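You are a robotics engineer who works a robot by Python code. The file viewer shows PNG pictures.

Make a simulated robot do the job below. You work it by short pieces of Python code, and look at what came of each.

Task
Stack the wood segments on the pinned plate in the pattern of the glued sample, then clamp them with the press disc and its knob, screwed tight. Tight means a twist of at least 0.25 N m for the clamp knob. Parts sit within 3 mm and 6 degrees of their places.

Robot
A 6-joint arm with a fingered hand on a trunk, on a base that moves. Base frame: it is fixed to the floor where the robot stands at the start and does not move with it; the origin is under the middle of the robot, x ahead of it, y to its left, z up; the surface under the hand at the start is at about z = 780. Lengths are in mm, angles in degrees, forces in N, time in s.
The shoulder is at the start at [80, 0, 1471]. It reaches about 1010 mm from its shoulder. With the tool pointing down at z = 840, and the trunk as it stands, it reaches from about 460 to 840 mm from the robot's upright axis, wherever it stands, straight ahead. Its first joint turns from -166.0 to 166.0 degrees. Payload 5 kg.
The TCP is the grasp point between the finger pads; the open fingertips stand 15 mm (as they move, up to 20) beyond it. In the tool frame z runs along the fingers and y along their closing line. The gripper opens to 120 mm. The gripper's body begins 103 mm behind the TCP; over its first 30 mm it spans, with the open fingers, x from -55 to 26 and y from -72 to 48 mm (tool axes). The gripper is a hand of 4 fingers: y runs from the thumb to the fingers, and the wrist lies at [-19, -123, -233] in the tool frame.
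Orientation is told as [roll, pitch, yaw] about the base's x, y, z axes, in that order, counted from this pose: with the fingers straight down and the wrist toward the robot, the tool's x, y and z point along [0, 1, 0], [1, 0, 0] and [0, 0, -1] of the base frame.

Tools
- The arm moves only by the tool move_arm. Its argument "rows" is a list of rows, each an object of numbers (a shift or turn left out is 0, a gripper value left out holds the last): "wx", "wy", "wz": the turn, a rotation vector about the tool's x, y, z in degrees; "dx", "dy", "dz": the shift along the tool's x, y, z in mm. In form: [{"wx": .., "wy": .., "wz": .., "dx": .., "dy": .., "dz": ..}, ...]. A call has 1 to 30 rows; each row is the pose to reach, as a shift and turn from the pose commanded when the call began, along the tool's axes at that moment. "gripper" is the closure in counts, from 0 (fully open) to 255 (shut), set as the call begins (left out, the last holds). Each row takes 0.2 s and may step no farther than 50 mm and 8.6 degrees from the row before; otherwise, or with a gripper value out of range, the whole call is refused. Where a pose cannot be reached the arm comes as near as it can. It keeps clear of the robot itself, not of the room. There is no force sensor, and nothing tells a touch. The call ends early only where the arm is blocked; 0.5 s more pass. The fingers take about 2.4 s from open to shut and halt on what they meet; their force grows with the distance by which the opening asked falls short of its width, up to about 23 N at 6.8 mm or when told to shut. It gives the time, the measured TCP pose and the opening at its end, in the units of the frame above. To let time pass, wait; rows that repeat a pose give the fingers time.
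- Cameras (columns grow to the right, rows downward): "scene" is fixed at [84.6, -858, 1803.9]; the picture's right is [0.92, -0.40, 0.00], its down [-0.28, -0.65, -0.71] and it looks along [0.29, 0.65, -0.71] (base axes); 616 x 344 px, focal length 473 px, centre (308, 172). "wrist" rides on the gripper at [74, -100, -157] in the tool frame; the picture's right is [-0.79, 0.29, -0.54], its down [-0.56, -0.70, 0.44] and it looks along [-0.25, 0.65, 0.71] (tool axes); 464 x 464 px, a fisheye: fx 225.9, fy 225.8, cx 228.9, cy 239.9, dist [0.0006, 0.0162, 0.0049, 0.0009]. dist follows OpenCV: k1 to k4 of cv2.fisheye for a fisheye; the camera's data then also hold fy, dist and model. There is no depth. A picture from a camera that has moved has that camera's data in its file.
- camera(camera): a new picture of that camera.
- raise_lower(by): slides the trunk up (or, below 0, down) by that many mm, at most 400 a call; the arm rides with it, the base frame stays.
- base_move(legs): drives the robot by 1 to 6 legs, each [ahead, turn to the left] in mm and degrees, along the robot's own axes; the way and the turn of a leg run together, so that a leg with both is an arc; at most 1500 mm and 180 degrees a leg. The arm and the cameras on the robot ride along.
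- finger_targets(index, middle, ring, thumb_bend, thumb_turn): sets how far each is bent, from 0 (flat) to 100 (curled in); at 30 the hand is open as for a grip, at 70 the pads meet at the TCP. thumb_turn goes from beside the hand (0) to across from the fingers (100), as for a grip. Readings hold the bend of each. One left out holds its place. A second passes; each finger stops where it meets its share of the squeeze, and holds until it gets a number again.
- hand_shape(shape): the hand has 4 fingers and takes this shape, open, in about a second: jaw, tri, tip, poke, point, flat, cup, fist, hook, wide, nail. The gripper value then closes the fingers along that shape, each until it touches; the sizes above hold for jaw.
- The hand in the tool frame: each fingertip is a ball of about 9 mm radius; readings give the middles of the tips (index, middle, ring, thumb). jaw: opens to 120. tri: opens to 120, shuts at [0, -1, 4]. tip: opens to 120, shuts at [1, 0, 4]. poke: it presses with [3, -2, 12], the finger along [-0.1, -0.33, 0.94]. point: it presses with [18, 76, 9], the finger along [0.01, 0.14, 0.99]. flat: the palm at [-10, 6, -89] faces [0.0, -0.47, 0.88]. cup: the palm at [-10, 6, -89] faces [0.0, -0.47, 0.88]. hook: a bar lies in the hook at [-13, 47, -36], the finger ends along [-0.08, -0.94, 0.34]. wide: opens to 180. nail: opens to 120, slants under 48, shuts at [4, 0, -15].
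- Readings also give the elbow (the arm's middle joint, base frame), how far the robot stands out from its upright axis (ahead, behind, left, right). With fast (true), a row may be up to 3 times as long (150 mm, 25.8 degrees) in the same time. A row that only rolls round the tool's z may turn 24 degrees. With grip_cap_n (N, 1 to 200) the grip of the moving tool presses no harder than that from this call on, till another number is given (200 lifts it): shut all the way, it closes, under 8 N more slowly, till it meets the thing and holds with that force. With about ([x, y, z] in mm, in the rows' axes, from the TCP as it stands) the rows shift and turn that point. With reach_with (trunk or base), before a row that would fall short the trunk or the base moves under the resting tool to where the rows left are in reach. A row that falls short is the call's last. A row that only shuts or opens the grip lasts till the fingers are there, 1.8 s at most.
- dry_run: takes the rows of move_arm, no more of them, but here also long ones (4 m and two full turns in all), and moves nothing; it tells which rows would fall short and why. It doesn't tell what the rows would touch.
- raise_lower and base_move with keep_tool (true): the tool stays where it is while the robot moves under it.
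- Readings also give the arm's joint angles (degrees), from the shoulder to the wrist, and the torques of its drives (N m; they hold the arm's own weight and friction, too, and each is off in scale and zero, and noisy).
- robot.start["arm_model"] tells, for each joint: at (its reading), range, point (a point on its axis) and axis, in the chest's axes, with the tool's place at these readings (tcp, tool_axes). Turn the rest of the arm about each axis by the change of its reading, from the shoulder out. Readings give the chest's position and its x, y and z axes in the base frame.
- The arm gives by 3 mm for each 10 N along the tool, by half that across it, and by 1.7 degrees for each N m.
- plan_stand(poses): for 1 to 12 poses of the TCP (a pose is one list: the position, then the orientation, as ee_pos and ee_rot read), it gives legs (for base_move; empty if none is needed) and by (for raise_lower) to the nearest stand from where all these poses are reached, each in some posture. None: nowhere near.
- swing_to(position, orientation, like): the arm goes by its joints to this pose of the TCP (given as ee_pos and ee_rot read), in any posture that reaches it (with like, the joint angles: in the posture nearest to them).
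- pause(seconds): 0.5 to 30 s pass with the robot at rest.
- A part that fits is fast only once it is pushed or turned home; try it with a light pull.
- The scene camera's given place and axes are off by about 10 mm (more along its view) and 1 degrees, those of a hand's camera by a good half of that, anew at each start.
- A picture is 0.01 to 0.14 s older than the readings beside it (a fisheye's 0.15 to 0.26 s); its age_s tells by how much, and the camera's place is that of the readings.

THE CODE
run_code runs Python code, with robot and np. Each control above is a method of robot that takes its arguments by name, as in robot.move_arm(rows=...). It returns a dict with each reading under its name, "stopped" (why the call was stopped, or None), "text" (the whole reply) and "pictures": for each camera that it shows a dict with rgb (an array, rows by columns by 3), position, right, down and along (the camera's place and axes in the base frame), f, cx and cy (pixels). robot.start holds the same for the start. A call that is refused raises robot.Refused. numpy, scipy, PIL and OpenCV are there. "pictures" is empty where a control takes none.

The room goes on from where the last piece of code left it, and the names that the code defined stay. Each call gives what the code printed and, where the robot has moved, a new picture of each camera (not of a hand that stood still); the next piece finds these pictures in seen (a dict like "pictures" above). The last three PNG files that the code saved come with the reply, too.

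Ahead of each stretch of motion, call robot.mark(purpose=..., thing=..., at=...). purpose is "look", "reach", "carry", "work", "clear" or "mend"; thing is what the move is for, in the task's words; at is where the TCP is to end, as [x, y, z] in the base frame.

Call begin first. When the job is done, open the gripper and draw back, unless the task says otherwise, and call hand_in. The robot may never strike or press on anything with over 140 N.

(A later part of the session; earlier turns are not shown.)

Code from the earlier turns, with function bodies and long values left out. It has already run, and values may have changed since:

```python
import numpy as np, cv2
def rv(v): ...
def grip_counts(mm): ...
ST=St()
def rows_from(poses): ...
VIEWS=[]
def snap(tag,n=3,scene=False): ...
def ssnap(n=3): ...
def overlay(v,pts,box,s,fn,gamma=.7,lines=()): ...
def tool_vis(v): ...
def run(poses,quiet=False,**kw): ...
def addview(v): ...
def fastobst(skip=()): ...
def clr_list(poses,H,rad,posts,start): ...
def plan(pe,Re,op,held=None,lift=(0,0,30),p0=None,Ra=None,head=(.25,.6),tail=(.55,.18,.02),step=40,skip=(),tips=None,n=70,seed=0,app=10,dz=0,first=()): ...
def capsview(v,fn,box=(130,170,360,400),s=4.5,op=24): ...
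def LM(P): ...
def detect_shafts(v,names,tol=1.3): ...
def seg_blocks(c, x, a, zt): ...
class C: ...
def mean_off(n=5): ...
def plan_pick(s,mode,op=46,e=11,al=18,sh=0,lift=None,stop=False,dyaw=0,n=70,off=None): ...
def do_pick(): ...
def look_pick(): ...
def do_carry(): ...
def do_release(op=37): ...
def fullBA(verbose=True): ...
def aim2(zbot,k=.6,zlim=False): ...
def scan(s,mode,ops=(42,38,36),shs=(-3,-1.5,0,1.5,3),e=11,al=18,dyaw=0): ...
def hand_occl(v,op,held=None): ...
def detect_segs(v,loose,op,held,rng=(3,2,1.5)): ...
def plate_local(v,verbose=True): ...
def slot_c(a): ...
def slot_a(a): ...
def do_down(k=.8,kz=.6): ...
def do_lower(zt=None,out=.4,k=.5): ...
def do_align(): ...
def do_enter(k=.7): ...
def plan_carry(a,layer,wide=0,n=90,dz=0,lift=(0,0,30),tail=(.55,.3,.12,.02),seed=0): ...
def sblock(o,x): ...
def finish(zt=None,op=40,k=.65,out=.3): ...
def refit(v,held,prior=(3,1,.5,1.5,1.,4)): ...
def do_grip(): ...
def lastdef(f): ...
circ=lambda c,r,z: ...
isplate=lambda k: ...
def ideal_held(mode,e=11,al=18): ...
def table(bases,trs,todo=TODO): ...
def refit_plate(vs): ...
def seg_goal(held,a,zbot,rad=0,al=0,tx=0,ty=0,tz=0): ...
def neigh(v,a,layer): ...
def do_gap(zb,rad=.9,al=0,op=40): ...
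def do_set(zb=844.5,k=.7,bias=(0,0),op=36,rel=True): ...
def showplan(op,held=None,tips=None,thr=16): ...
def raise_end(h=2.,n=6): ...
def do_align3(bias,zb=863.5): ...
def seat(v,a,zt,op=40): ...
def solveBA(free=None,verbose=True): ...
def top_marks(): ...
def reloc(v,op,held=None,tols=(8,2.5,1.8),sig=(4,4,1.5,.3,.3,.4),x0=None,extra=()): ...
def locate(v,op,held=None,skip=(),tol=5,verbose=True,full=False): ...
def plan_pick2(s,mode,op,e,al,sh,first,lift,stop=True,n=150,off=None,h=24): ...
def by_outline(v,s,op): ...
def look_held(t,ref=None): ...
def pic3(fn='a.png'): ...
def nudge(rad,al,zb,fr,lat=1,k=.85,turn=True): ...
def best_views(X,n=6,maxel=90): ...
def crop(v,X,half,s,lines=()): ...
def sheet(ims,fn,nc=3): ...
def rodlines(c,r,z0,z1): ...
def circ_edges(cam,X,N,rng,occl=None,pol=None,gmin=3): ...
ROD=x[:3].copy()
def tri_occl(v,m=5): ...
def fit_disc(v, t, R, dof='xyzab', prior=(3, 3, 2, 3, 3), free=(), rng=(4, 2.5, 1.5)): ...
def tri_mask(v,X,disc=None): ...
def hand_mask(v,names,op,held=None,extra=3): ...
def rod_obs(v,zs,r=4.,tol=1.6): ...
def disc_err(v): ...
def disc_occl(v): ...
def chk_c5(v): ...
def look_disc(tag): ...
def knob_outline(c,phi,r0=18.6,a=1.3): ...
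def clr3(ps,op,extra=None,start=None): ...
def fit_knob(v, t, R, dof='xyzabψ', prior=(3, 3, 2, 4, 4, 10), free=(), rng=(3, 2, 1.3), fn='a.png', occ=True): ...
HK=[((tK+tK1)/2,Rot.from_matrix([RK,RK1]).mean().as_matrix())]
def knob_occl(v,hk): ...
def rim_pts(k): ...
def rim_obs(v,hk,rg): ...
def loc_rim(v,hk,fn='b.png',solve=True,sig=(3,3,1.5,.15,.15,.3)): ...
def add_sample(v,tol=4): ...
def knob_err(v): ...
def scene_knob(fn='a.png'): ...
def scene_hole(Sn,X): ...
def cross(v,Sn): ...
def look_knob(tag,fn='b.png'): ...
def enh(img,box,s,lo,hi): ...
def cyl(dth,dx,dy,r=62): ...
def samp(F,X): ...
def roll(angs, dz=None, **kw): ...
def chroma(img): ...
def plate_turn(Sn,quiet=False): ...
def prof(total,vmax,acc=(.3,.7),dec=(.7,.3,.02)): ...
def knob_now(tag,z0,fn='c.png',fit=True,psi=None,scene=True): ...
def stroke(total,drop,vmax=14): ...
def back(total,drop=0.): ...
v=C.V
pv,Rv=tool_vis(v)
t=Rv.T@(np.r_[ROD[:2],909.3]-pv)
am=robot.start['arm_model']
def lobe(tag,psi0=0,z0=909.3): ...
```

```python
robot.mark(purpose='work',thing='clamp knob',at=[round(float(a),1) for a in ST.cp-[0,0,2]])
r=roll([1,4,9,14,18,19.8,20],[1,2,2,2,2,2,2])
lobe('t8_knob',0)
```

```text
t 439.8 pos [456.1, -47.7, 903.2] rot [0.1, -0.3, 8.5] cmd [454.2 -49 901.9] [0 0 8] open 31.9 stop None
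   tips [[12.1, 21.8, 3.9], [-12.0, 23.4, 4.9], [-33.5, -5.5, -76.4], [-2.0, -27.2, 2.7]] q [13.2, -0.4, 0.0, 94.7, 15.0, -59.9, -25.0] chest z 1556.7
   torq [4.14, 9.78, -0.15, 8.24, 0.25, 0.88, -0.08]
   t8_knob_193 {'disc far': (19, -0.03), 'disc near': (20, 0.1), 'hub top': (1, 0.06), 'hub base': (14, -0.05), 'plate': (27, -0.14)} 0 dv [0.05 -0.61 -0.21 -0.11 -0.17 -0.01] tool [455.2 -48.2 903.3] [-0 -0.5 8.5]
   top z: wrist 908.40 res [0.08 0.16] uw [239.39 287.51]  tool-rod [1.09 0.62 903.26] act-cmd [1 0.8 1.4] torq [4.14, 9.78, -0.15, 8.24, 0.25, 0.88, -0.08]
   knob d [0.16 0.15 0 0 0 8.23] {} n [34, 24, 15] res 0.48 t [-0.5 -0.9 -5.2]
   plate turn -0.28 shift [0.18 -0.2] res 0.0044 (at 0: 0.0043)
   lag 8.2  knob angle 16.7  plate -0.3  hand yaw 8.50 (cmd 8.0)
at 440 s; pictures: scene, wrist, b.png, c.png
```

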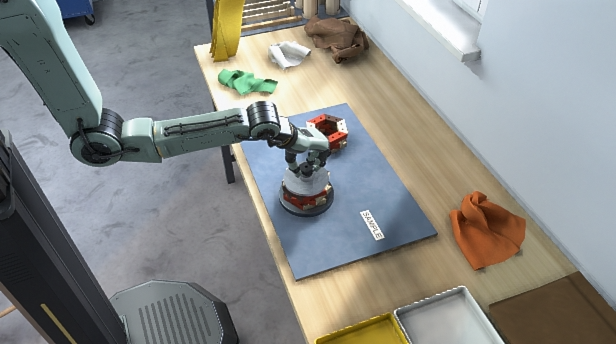

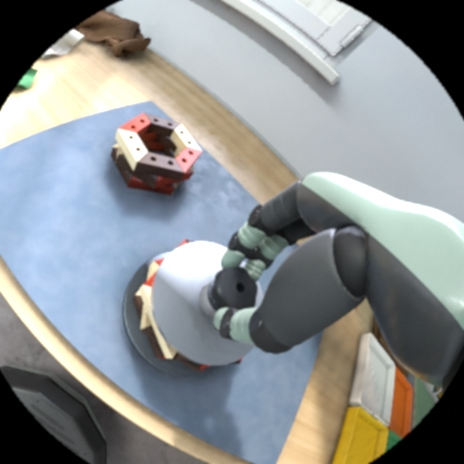

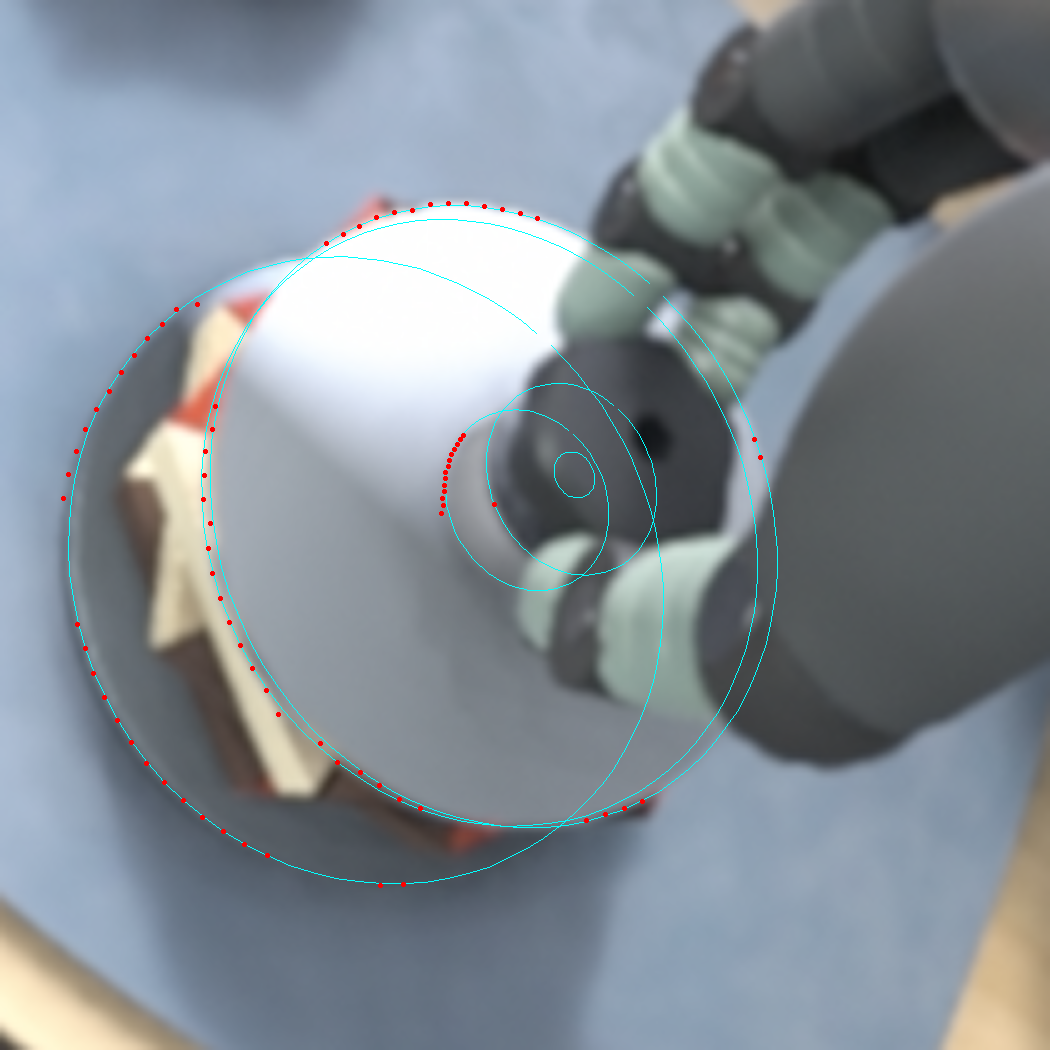

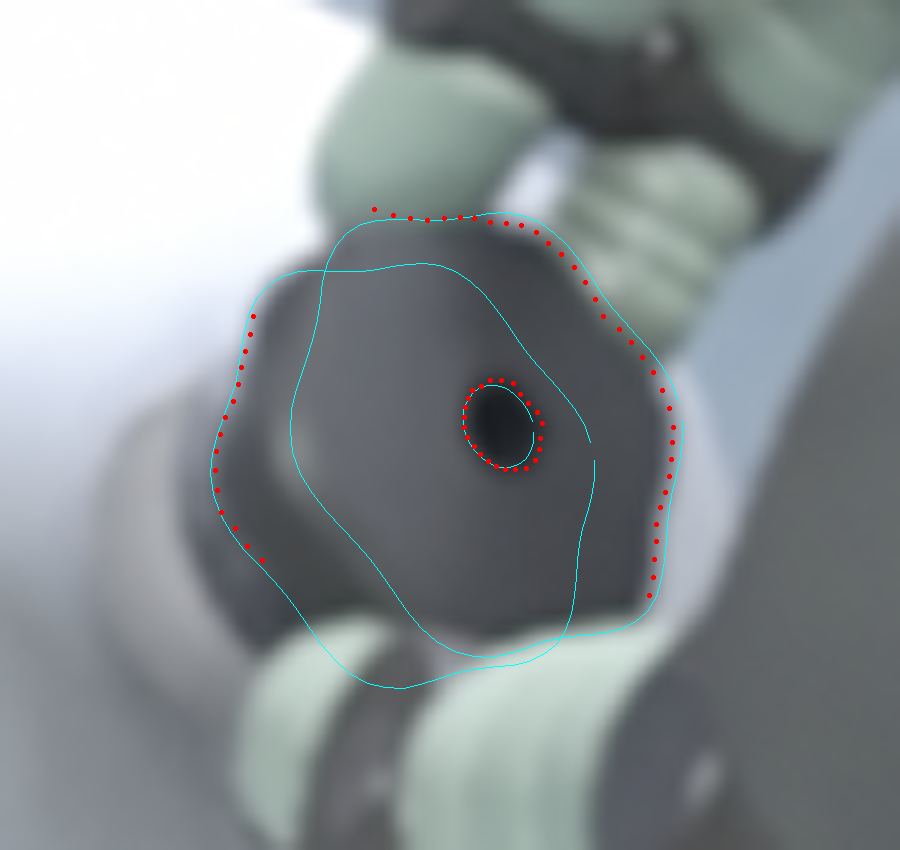

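```python
def lobe_fit(v,psi0,z=909.,fn='c.png'):
    pv,Rv=tool_vis(v); t=Rv.T@(np.r_[ROD[:2],z]-pv); Rk=HK[0][1]@rv([0,0,psi0])
    out=fit_knob(v,t,Rk,dof='xyzψ',fn=None,prior=(4,4,4,4,4,30),rng=(2.5,1.7))
    out=fit_knob(v,out[0],out[1],dof='xyzabψ',fn=fn,prior=(3,3,3,6,6,30),rng=(1.5,1.2))
    d=HK[0][1].T@out[1]; return np.degrees(np.arctan2(d[1,0]-d[0,1],d[0,0]+d[1,1]))
def lobe(tag,psi0=0,z0=909.):
    z=knob_now(tag,z0,scene=False,fit=False); psi=lobe_fit(C.V,psi0,z); pt=plate_turn(C.Sn)
    print('   lag %.1f  knob angle %.1f  plate %.1f  hand yaw %.2f (cmd %.1f)'%(psi,ST.r['ee_rot'][2]+psi,pt[0],ST.r['ee_rot'][2],C.yaw)); return psi
for w,p in zip(VIEWS[-4:],(25,0,0,8)): print(w['tag'],round(lobe_fit(w,p,fn=None),1))
robot.mark(purpose='work',thing='clamp knob',at=[round(float(a),1) for a in ST.cp])
r=roll([2,7,12,17,19.7,20])
lobe('t9_knob',18)
```

```text
knob d [-0.23 -0.04 -0.12 0 0 0.24] {} n [36, 24, 5] res 0.32 t [-0.9 -0 -2.8]
   knob d [-0.77 -0.01 1.71 0.22 4.12 -0.34] {} n [36, 24, 5] res 0.18 t [-0.4 -0.7 -4.5]
e7_knob_190 24.9
   knob d [2.97 1.38 -4.99 0 0 -0.59] {} n [38, 24, 11] res 0.32 t [-1.4 1.3 -0.9]
   knob d [-0.1 -0.25 0.8 -0.49 3.56 0.22] {} n [37, 24, 10] res 0.17 t [-1.4 1 -1.7]
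s8_knob_191 -0.4
   knob d [2.08 1.23 -3.44 0 0 -1.51] {} n [33, 24, 10] res 0.41 t [-0.6 -0.3 -1.9]
   knob d [0.21 -0.26 0.31 0.35 3.87 1.1] {} n [31, 24, 9] res 0.21 t [-0.9 -0.4 -2.2]
g8_knob_192 -0.4
   knob d [3.03 1 -4.48 0 0 -1.19] {} n [34, 24, 15] res 0.27 t [-2.3 1.5 -1.3]
   knob d [-0.56 -0.25 1.14 -0.48 2.94 -0.02] {} n [34, 24, 15] res 0.19 t [-2 1 -2.4]
t8_knob_193 6.8
t 441.3 pos [456.1, -48.2, 903.0] rot [0.3, -0.1, -11.5] cmd [454.2 -49 901.9] [0 0 -12] open 31.2 stop None
   tips [[12.1, 21.8, 3.9], [-12.0, 23.4, 4.9], [-33.5, -5.5, -76.4], [-2.0, -27.2, 2.7]] q [6.9, -2.1, 0.0, 96.6, -3.1, -57.4, 5.5] chest z 1556.7
   torq [2.48, 8.78, -0.13, 8.06, 0.24, 1.05, 0.1]
   t9_knob_194 {'disc far': (19, -0.34), 'disc near': (10, 0.2), 'hub base': (21, -0.45), 'plate': (34, 0.39)} 0 dv [0.99 -1.82 2.29 0.34 0.2 0.01] tool [456 -50.4 905.5] [0.4 0 -11.3]
   top z: wrist 913.51 res [-0.14 -0.27] uw [239.25 286.09]  tool-rod [1.84 -1.59 905.51] act-cmd [1.7 -1.4 3.6] torq [2.48, 8.78, -0.13, 8.06, 0.24, 1.05, 0.1]
   knob d [4.02 0.22 -5.42 0 0 -7.01] {} n [34, 24, 5] res 0.43 t [-1.4 0.9 -2.6]
   knob d [-0.56 -0.3 1.35 0.08 4.02 0.27] {} n [34, 24, 8] res 0.24 t [-1.1 0.4 -3.9]
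   plate turn -0.39 shift [0.23 -0.2] res 0.0044 (at 0: 0.0045)
   lag 11.3  knob angle -0.2  plate -0.4  hand yaw -11.50 (cmd -12.0)
at 441 s; pictures: scene, wrist, b.png, c.png
```

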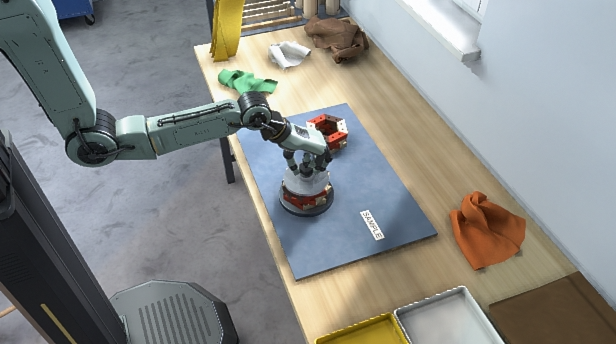

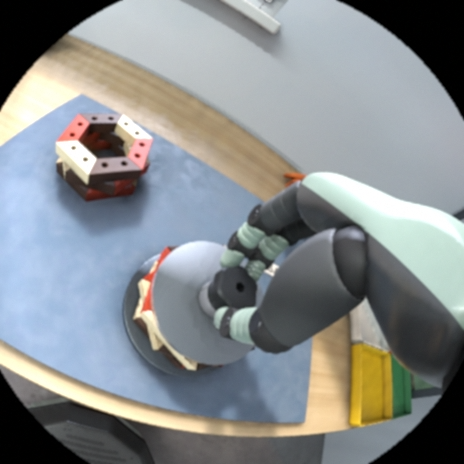

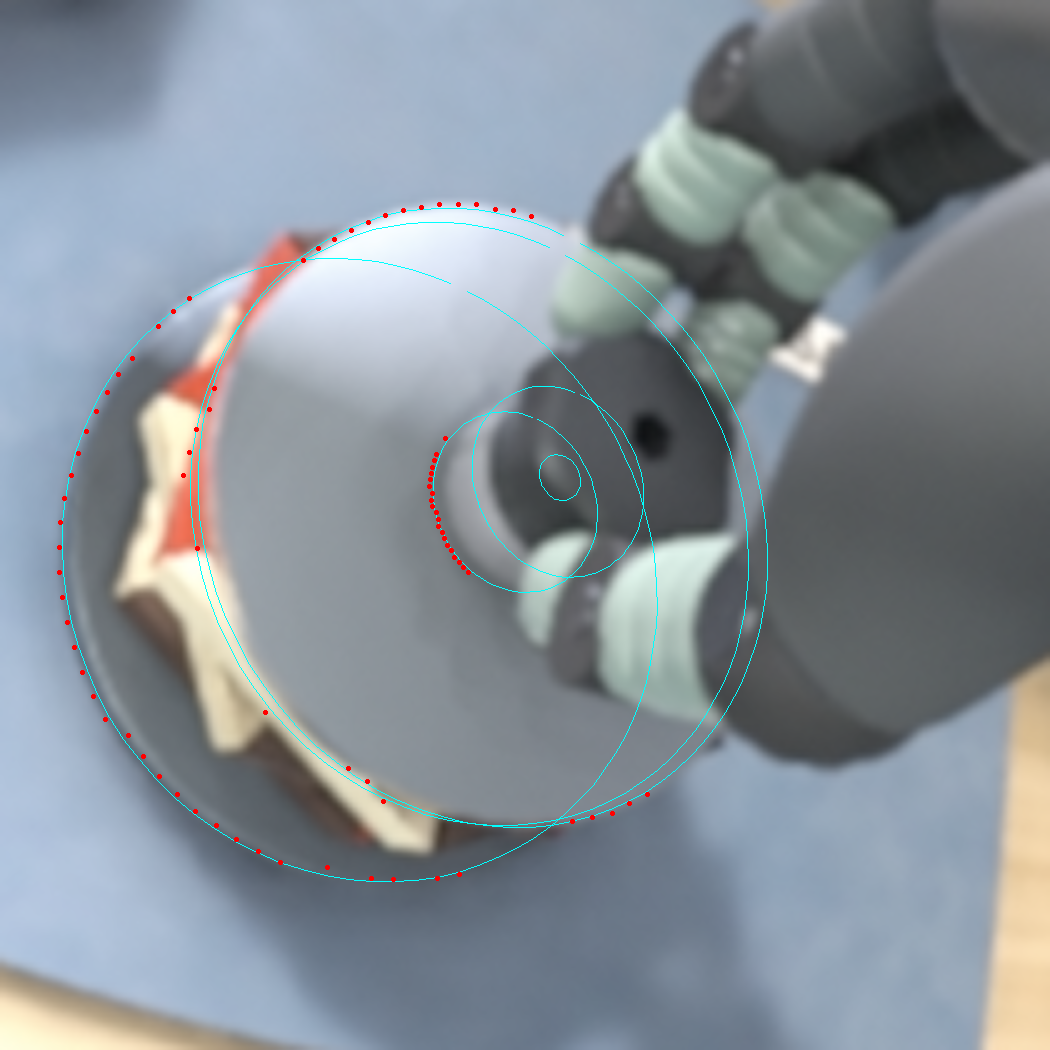

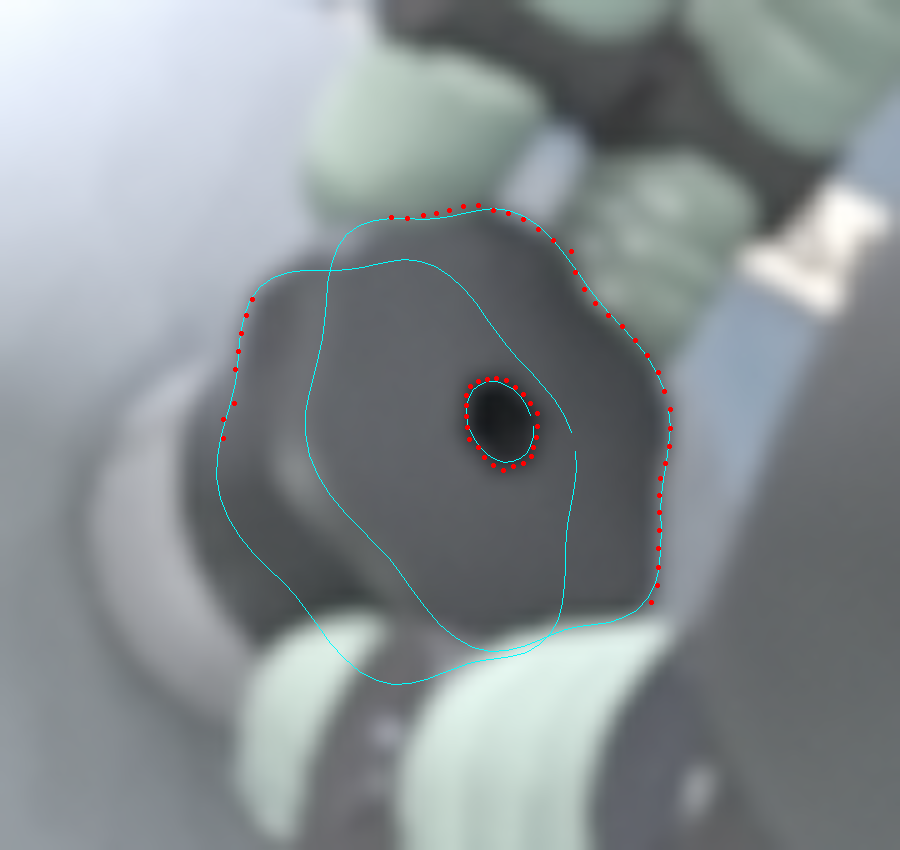

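```python
C.dv=np.array([1.,-.3,0,0,-.1,0])
robot.mark(purpose='work',thing='clamp knob',at=[round(float(a),1) for a in ST.cp])
r=roll([2,7,12,17,19.7,20])
lobe('t10_knob',17)
```

```text
t 442.7 pos [455.2, -46.9, 902.9] rot [0.3, 0.0, -31.4] cmd [454.2 -49 901.9] [0 0 -32] open 29.7 stop None
   tips [[12.1, 21.8, 3.9], [-12.0, 23.4, 4.9], [-33.5, -5.5, -76.4], [-0.1, -27.6, 3.0]] q [0.4, -1.1, 0.0, 95.6, -20.3, -63.0, 35.4] chest z 1556.7
   torq [3.91, 7.19, 0.23, 6.71, -0.49, -0.18, 0.1]
   t10_knob_195 {'disc far': (18, -0.21), 'disc near': (13, 0.06), 'hub base': (18, -0.36), 'plate': (30, 0.37)} 0 dv [1.41 -2.11 1.74 0.09 -0.09 -0] tool [456.4 -50.9 905.5] [0.3 -0.1 -31.4]
   top z: wrist 913.92 res [-0.75 -1.51] uw [239.19 285.94]  tool-rod [2.24 -2.11 905.54] act-cmd [2.1 -1.9 3.6] torq [3.91, 7.19, 0.23, 6.71, -0.49, -0.18, 0.1]
   knob d [2.9 0.74 -4.1 0 0 -1.15] {} n [31, 24, 4] res 0.53 t [-0.9 -0.4 -4.3]
   knob d [0.05 -0.12 0.24 0.92 3.56 -2.11] {} n [30, 24, 5] res 0.34 t [-1 -0.5 -4.5]
   plate turn -0.33 shift [0.07 -0.16] res 0.0043 (at 0: 0.0044)
   lag 13.7  knob angle -17.7  plate -0.3  hand yaw -31.40 (cmd -32.0)
at 443 s; pictures: scene, wrist, b.png, c.png
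```

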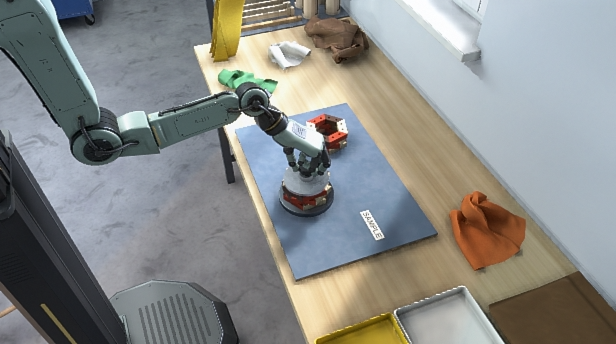

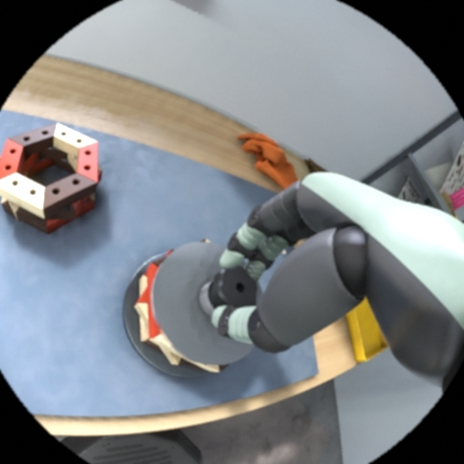

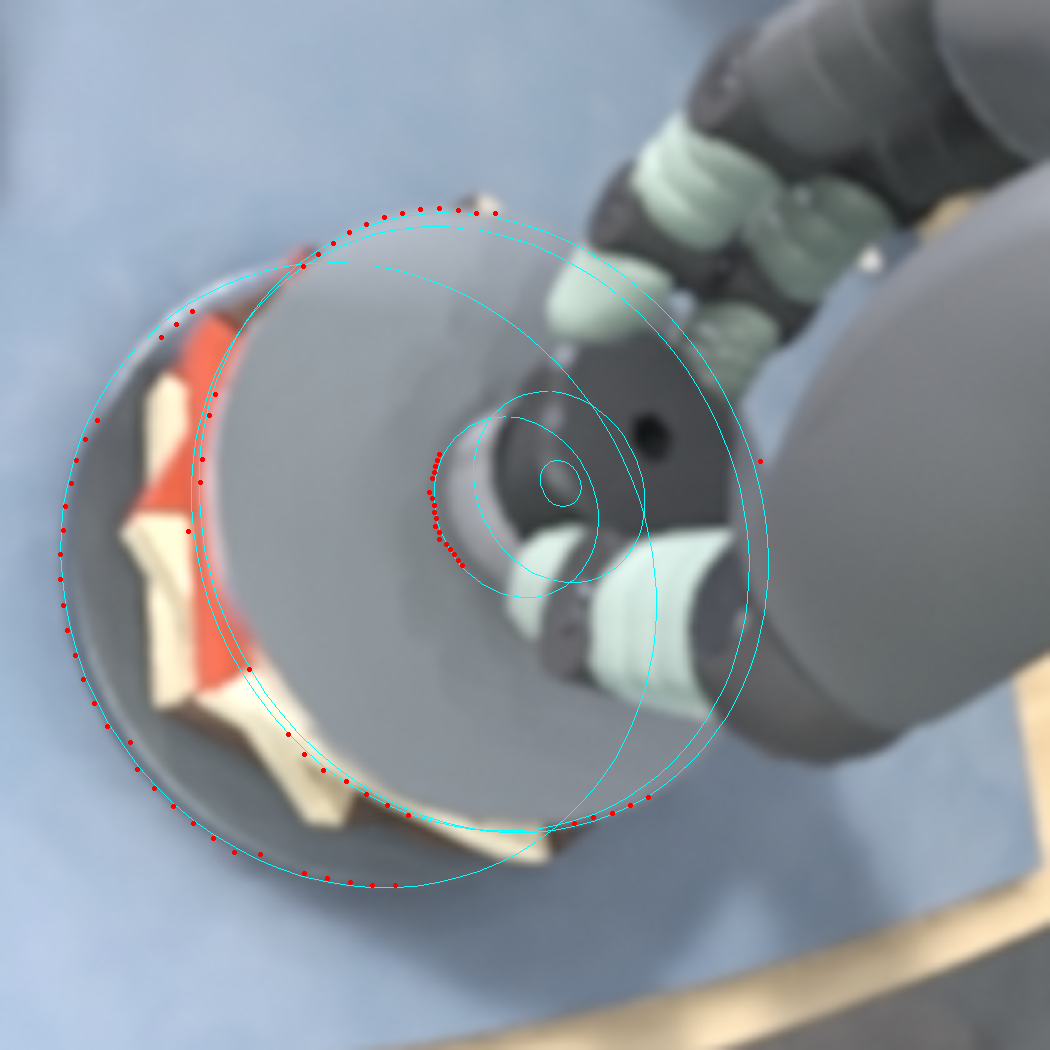

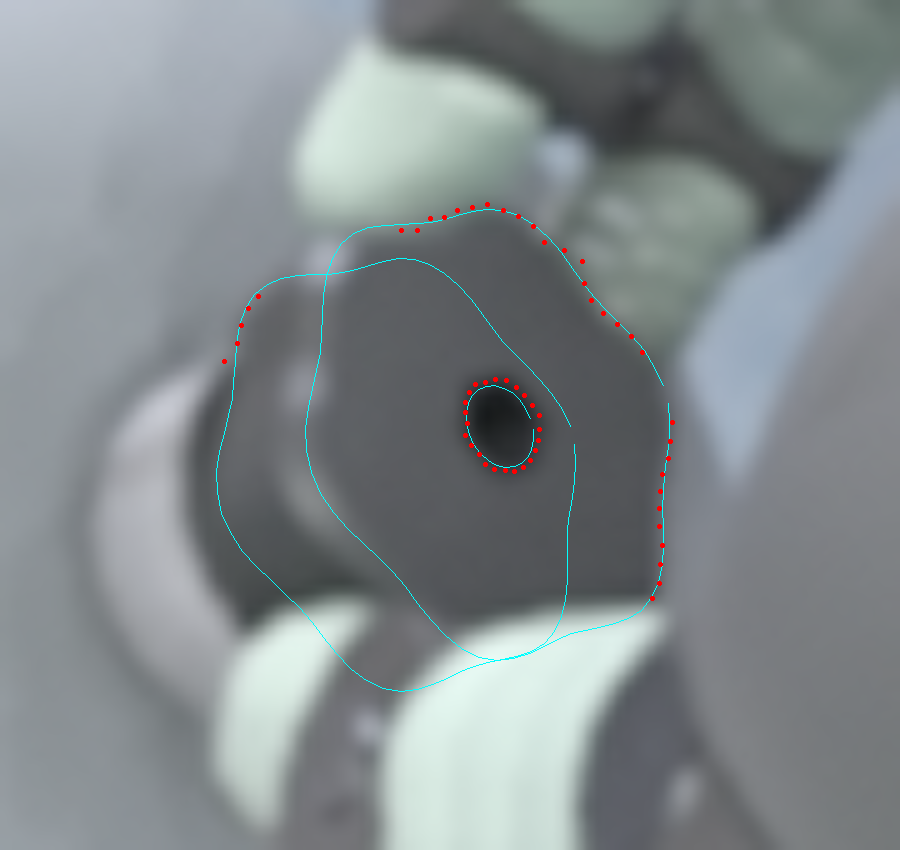

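```python
C.dv=np.array([1.,-.3,0,0,-.1,0])
robot.mark(purpose='work',thing='clamp knob',at=[round(float(a),1) for a in ST.cp])
r=roll([2,7,13,19,21.7,22])
lobe('t11_knob',18)
```

```text
t 444.2 pos [455.9, -48.3, 904.3] rot [0.3, -0.2, -53.1] cmd [454.2 -49 901.9] [0 0 -54] open 29.2 stop None
   tips [[12.5, 20.9, 4.1], [-12.0, 23.4, 4.9], [-33.5, -5.5, -76.4], [-0.8, -27.5, 2.4]] q [-5.4, 2.7, 0.0, 91.3, -32.1, -74.7, 62.0] chest z 1556.7
   torq [4.39, 8.09, 0.0, 7.53, -0.53, -1.18, 0.07]
   t11_knob_196 {'disc far': (17, -0.32), 'disc near': (19, 0.97), 'hub base': (15, -1.14), 'plate': (35, -0.27)} 0 dv [-3.52 -0.84 0.64 -0.22 -3.12 -0] tool [452.7 -49.3 904.4] [2.8 -2.2 -53.1]
   top z: wrist 910.72 res [1.55 2.46] uw [240.17 286.31]  tool-rod [-1.41 -0.49 904.35] act-cmd [-1.5 -0.3 2.5] torq [4.39, 8.09, 0.0, 7.53, -0.53, -1.18, 0.07]
   knob d [-1.38 -3.46 0.65 0 0 -1.51] {} n [31, 22, 11] res 0.37 t [0.2 -2.7 -6.9]
   knob d [0.51 -0.37 0.73 0.78 5.02 2.66] {} n [32, 24, 3] res 0.19 t [-0.4 -2.6 -7.7]
   plate turn -0.50 shift [0.21 -0.3] res 0.0048 (at 0: 0.0051)
   lag 19.2  knob angle -33.9  plate -0.5  hand yaw -53.10 (cmd -54.0)
at 444 s; pictures: scene, wrist, b.png, c.png
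```

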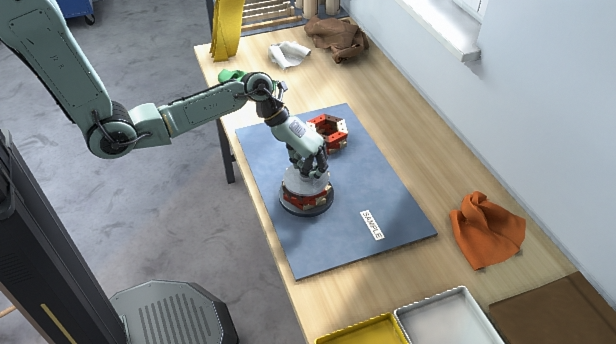

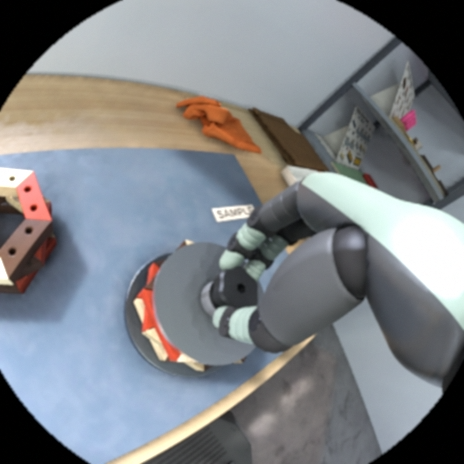

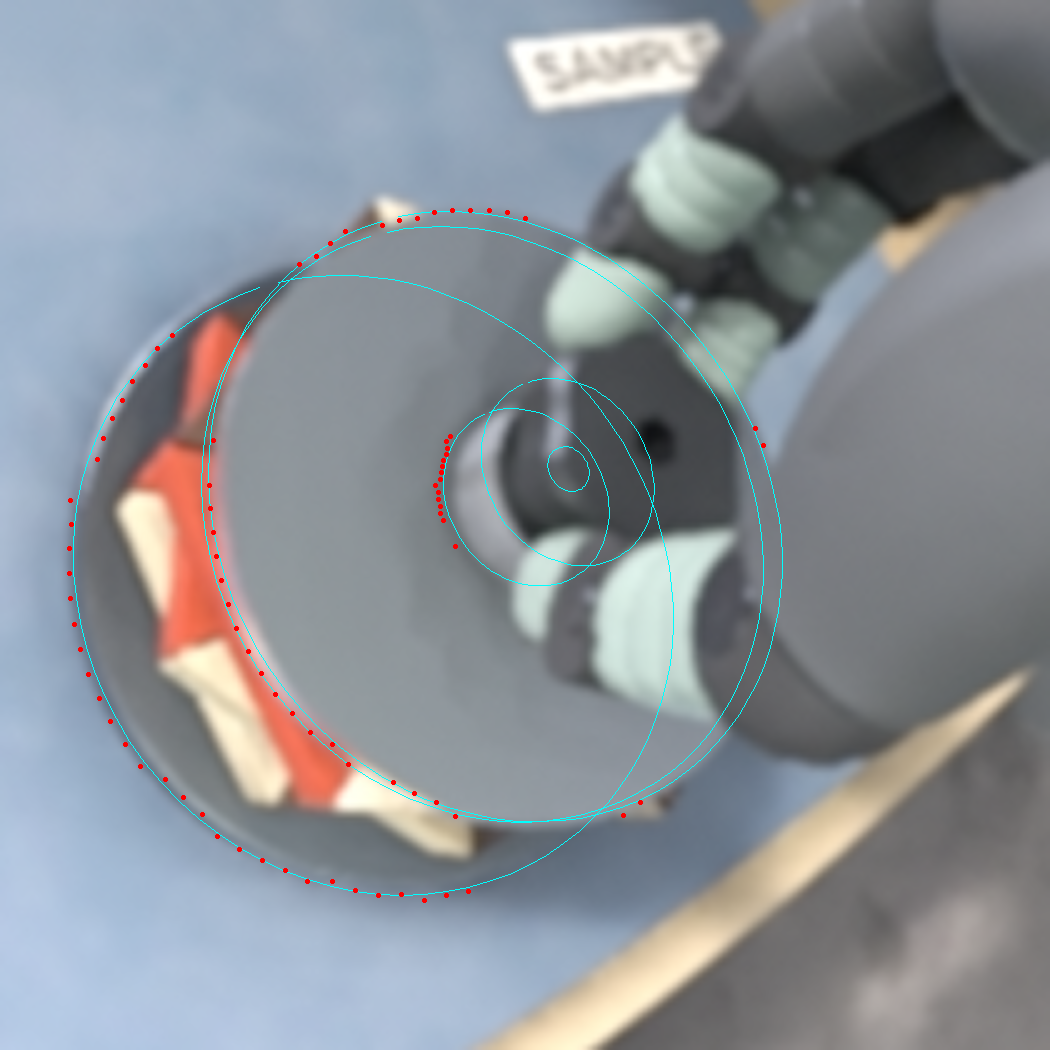

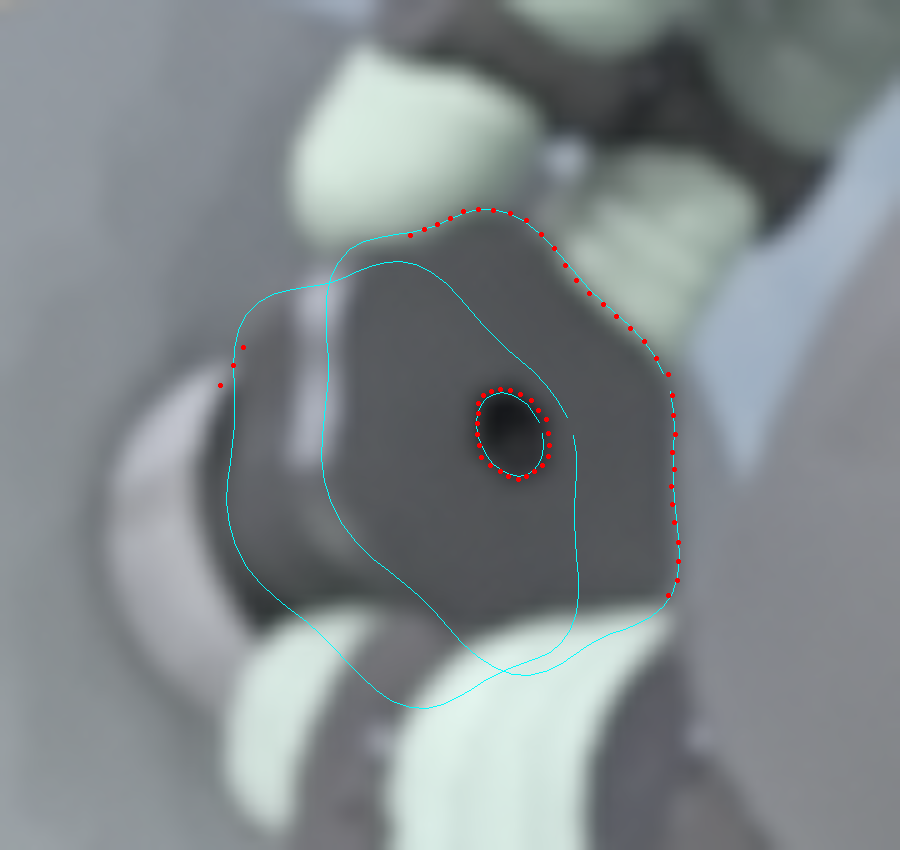

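```python
C.dv=np.array([1.,-.3,0,0,-.1,0])
robot.mark(purpose='work',thing='clamp knob',at=[round(float(a),1) for a in ST.cp])
r=roll([2,7,12,17,19.7,20])
lobe('t12_knob',26)
```

```text
t 445.5 pos [456.9, -47.7, 903.7] rot [0.0, -0.3, -72.6] cmd [454.2 -49 901.9] [0 0 -74] open 29.2 stop None
   tips [[12.5, 20.9, 4.1], [-11.7, 24.3, 4.6], [-33.5, -5.5, -76.4], [-0.8, -27.5, 2.4]] q [-8.3, 8.2, 0.0, 84.5, -36.8, -86.6, 81.3] chest z 1556.1
   torq [3.72, 9.0, 1.07, 5.84, -0.12, -1.63, 0.14]
   t12_knob_197 {'disc far': (18, -0.02), 'disc near': (21, -0.17), 'hub base': (2, -1.99), 'plate': (22, 0.12)} 0 dv [0.41 0.69 1.65 0.15 -0.39 -0.01] tool [456.9 -48.7 904.9] [0.5 -0.2 -72.6]
   top z: wrist 910.34 res [-1.08 -2.19] uw [240.56 285.87]  tool-rod [2.72 0.1 904.93] act-cmd [2.6 0.3 3] torq [3.72, 9.0, 1.07, 5.84, -0.12, -1.63, 0.14]
   knob d [1.44 0.35 -2.66 0 0 -1.84] {} n [33, 24, 5] res 0.34 t [-3.1 0.7 -2.8]
   knob d [-0.99 0.01 1.77 -0.3 3.65 -1.28] {} n [33, 24, 4] res 0.25 t [-2.5 -0.1 -4.6]
   plate turn -0.49 shift [0.08 -0.3] res 0.0052 (at 0: 0.0058)
   lag 22.9  knob angle -49.7  plate -0.5  hand yaw -72.60 (cmd -74.0)
at 446 s; pictures: scene, wrist, b.png, c.png
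```

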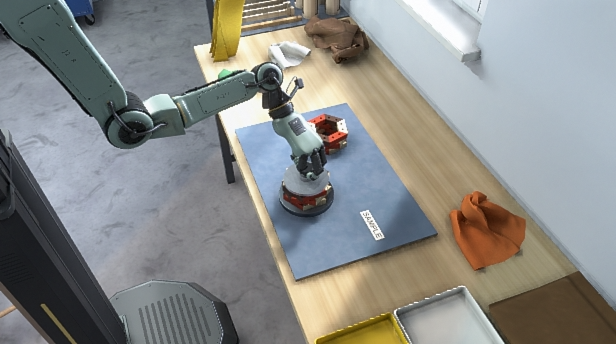

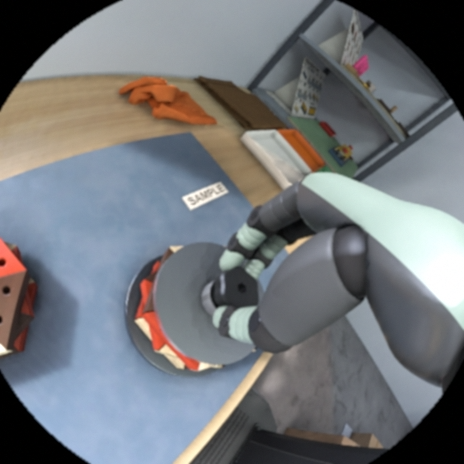

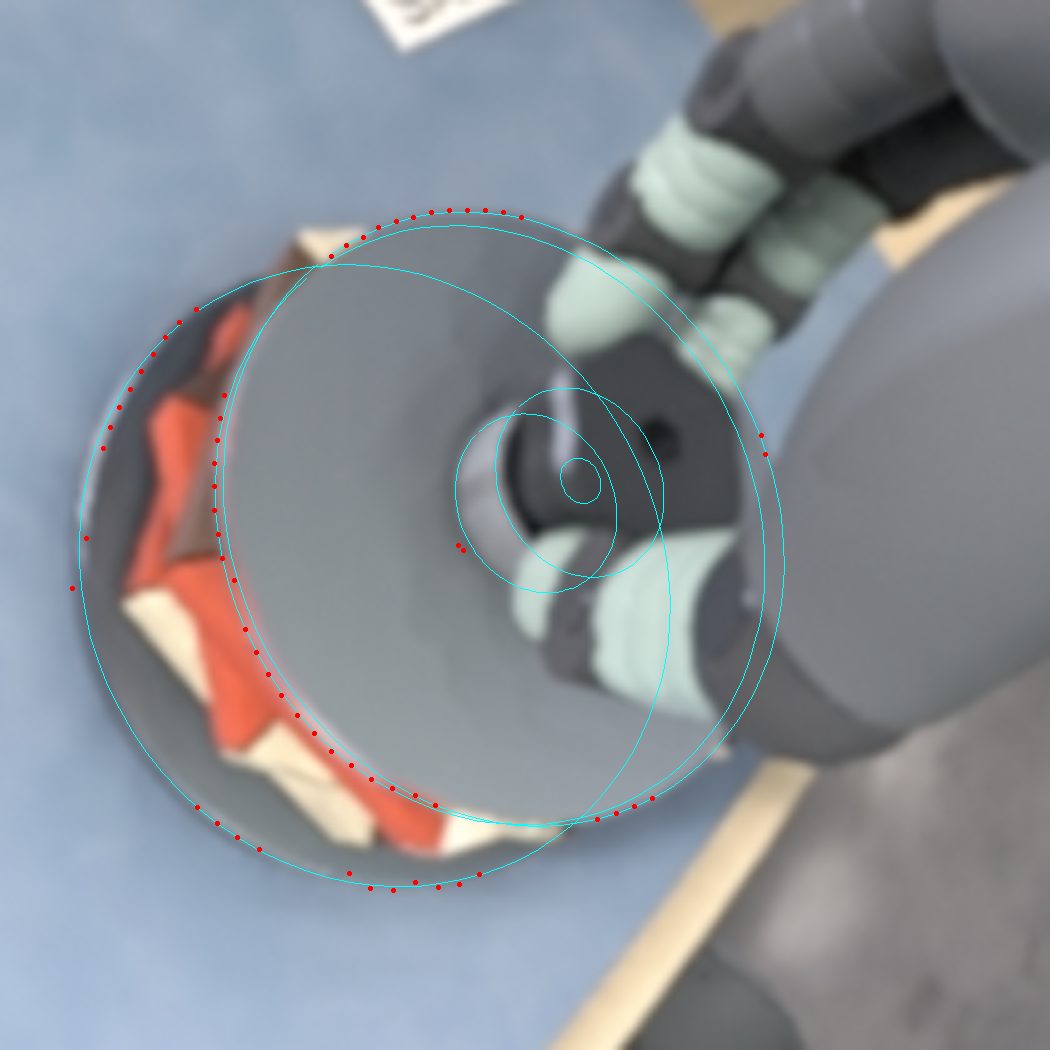

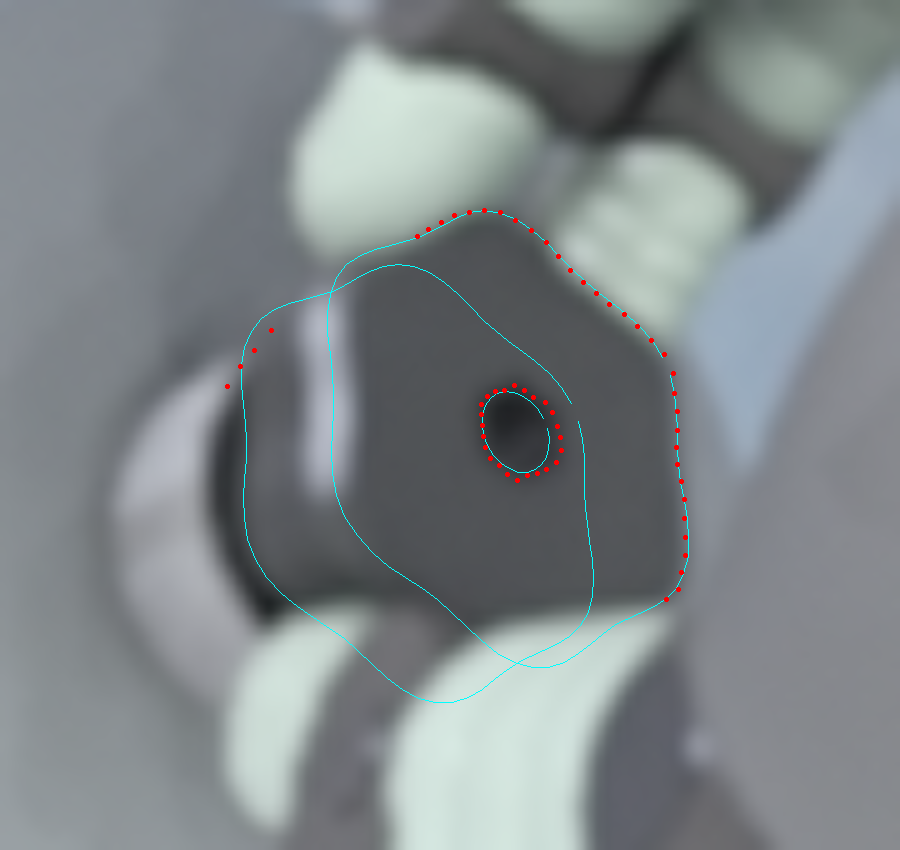

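```python
rL=dict(ST.r)
robot.mark(purpose='clear',thing='clamp knob',at=[round(float(a),1) for a in ST.cp])
r=run([(ST.cp,ST.cR)],gripper=grip_counts(62)); rF=dict(r)
print('loaded',rL['ee_rot'],rL['ee_pos'],rL['joint torques']); print('free  ',rF['ee_rot'],rF['ee_pos'],rF['joint torques'])
# wrench from the change of the joint torques
from scipy.spatial.transform import Rotation as Ro_
def jac(q):
    P=np.array(am['point'],float); Ax=np.array(am['axis'],float); tcp=np.array(am['tcp'],float); dq=np.radians(np.array(q)-am['at'])
    for j in range(7):
        if not Ax[j].any(): continue
        Rj=Ro_.from_rotvec(Ax[j]/np.linalg.norm(Ax[j])*dq[j]).as_matrix(); P[j+1:]=(P[j+1:]-P[j])@Rj.T+P[j]; Ax[j+1:]=Ax[j+1:]@Rj.T; tcp=Rj@(tcp-P[j])+P[j]
    return np.c_[np.cross(Ax,(tcp-P)/1000),Ax]
J=jac(rL['joint angles']); k=[0,1,3,4,5,6]; dt=-(np.array(rL['joint torques'])-rF['joint torques'])[k]; sg=np.array([.9,.9,.7,.35,.35,.085]); pr=np.array([10,10,15,.2,.2,2.])
A_=np.r_[J[k]/sg[:,None],np.diag(1/pr)]; w=np.linalg.lstsq(A_,np.r_[dt/sg,np.zeros(6)],rcond=None)[0]; print('wrench on hand',w.round(2),'sd',np.sqrt(np.diag(np.linalg.inv(A_.T@A_))).round(2))
C.dv=np.array([1.,-.3,0,0,-.1,0]); lobe('rel_knob',24)
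```

```text
t 447.2 pos [454.1, -47.6, 901.2] rot [0.0, -0.1, -73.8] cmd [454.2 -49 901.9] [0 0 -74] open 61.6 stop None
   tips [[11.0, 41.2, 3.5], [-11.4, 39.8, 3.6], [-33.4, -8.6, -66.0], [-0.1, -41.3, 3.6]] q [-8.5, 8.4, 0.0, 84.0, -36.8, -87.3, 82.5] chest z 1556.6
loaded [0.0, -0.3, -72.6] [456.9, -47.7, 903.7] [3.72, 9.0, 1.07, 5.84, -0.12, -1.63, 0.14]
free   [0.0, -0.1, -73.8] [454.1, -47.6, 901.2] [3.26, 13.2, -0.63, 8.24, -0.82, 0.27, -0.04]
wrench on hand [5.52 -1.07 2.2 -0.01 -0.04 0.6] sd [1.62 1.4 1.97 0.19 0.19 0.16]
   rel_knob_198 {'disc far': (16, -0.54), 'disc near': (22, 0.38), 'hub base': (24, -0.59), 'plate': (24, -0.03)} 0 dv [1.57 1.27 4.74 -0.08 -0.02 -0.01] tool [453.7 -47.4 907.6] [-0 -0.3 -73.8]
   top z: wrist 913.69 res [-0.47 -0.92] uw [239.82 283.21]  tool-rod [-0.47 1.4 907.64] act-cmd [-0.6 1.6 5.7] torq [3.26, 13.2, -0.63, 8.24, -0.82, 0.27, -0.04]
   knob d [0.78 -0.87 -1.41 0 0 -2.53] {} n [36, 24, 11] res 0.26 t [-1.1 1.6 -4.6]
   knob d [-0.17 -0.09 0.67 0.83 2.58 1.37] {} n [36, 24, 13] res 0.20 t [-1.1 1.4 -5.3]
   plate turn -0.23 shift [-0.14 -0.2] res 0.0040 (at 0: 0.0046)
   lag 22.8  knob angle -51.0  plate -0.2  hand yaw -73.80 (cmd -74.0)
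at 447 s; pictures: scene, wrist, b.png, c.png
```

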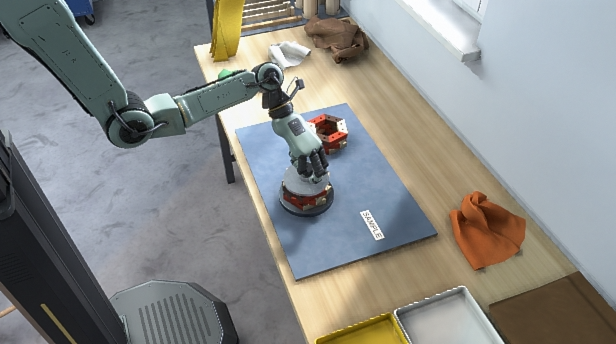

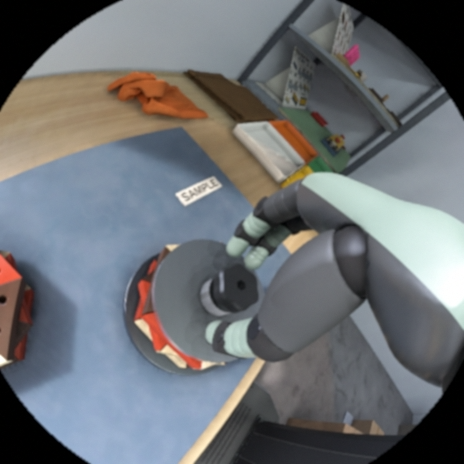

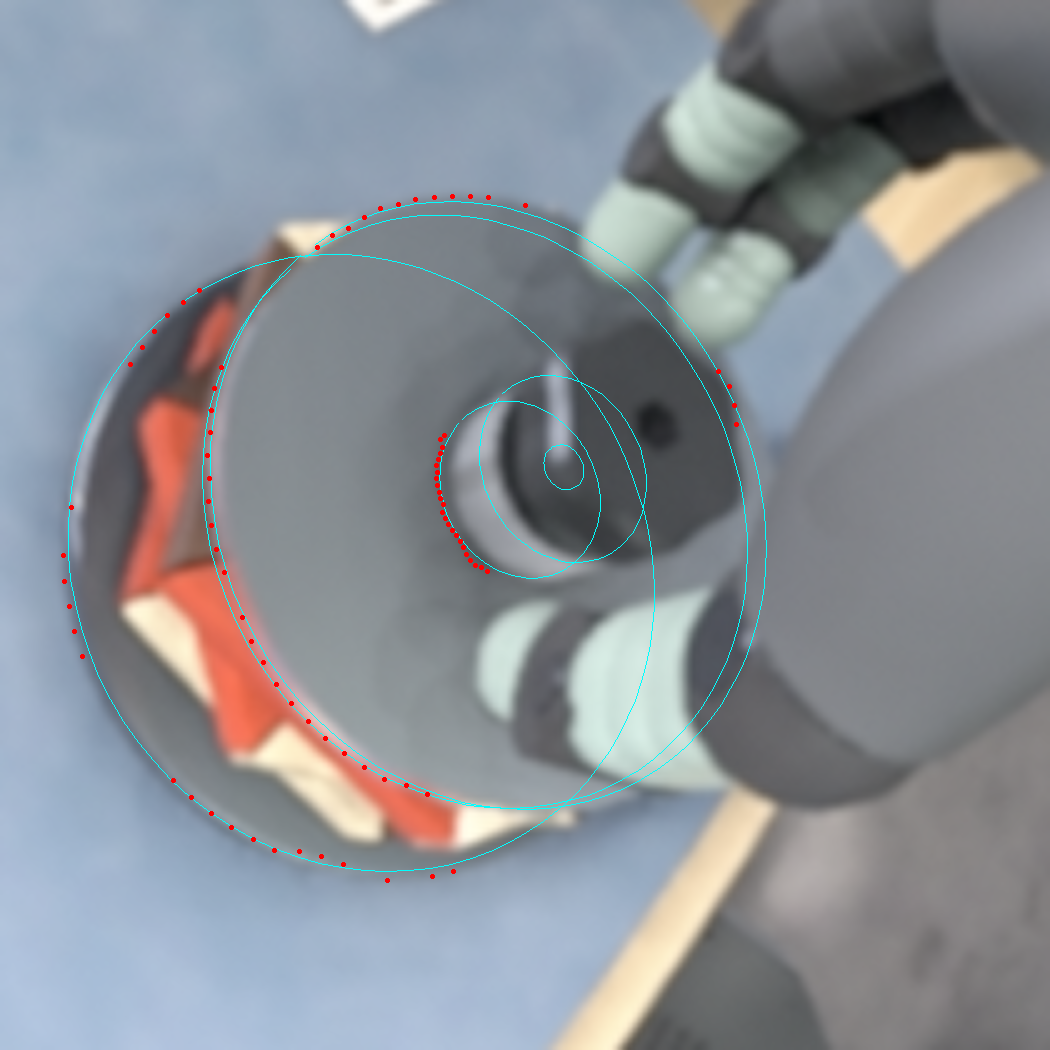

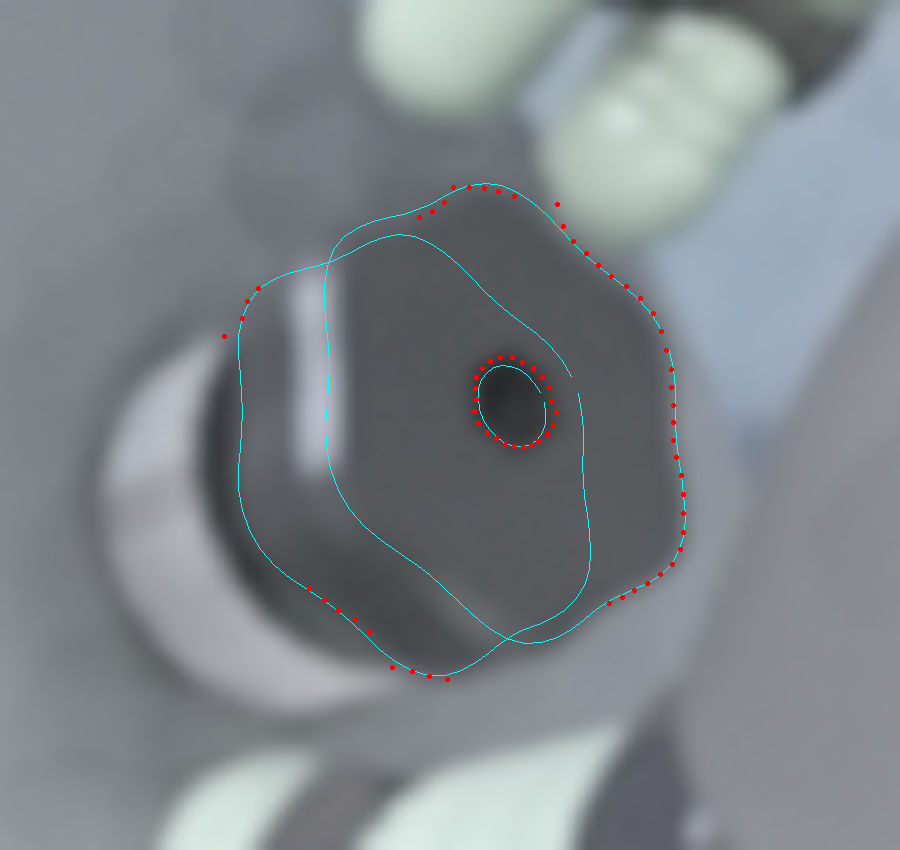

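```python
p0=ST.cp.copy(); R=ST.cR
offs=[(0,0,6),(0,0,22),(0,0,50),(0,4,85),(0,14,118),(0,26,142),(0,30,149),(0,30,150)]
ps=[(p0+np.array(o,float),R) for o in offs]
d=robot.dry_run(rows=rows_from(ps)); print(d['text'][:300])
if d['text'].startswith('every row'):
    robot.mark(purpose='clear',thing='clamp knob',at=[round(float(a),1) for a in ps[-1][0]])
    r=run(ps)
    Sn=ssnap(10); plate_turn(Sn); Vf=snap('final',n=5)
    overlay(Sn,[],(255,100,385,225),8,'a.png',.8); overlay(Vf,[],(0,130,330,464),3,'b.png',.8)
```

```text
every row is in reach
fingertips at the last pose, as now bent (base frame): [[476.0, -54.0, 1049.0], [455.0, -60.0, 1049.0], [420.0, -20.0, 1119.0], [443.0, 21.0, 1050.0]]
t 449.1 pos [452.2, -17.6, 1051.1] rot [0.0, 0.0, -73.8] cmd [454.2 -19 1051.9] [0 0 -74] open 62.3 stop None
   tips [[11.0, 41.2, 3.5], [-11.4, 39.8, 3.6], [-33.4, -8.6, -66.0], [-0.1, -41.3, 3.6]] q [-12.2, 11.9, 0.0, 104.8, -39.3, -108.8, 70.4] chest z 1556.6
   plate turn -0.19 shift [-0.17 -0.21] res 0.0037 (at 0: 0.0043)
at 449 s; pictures: scene, wrist, a.png, b.png
```

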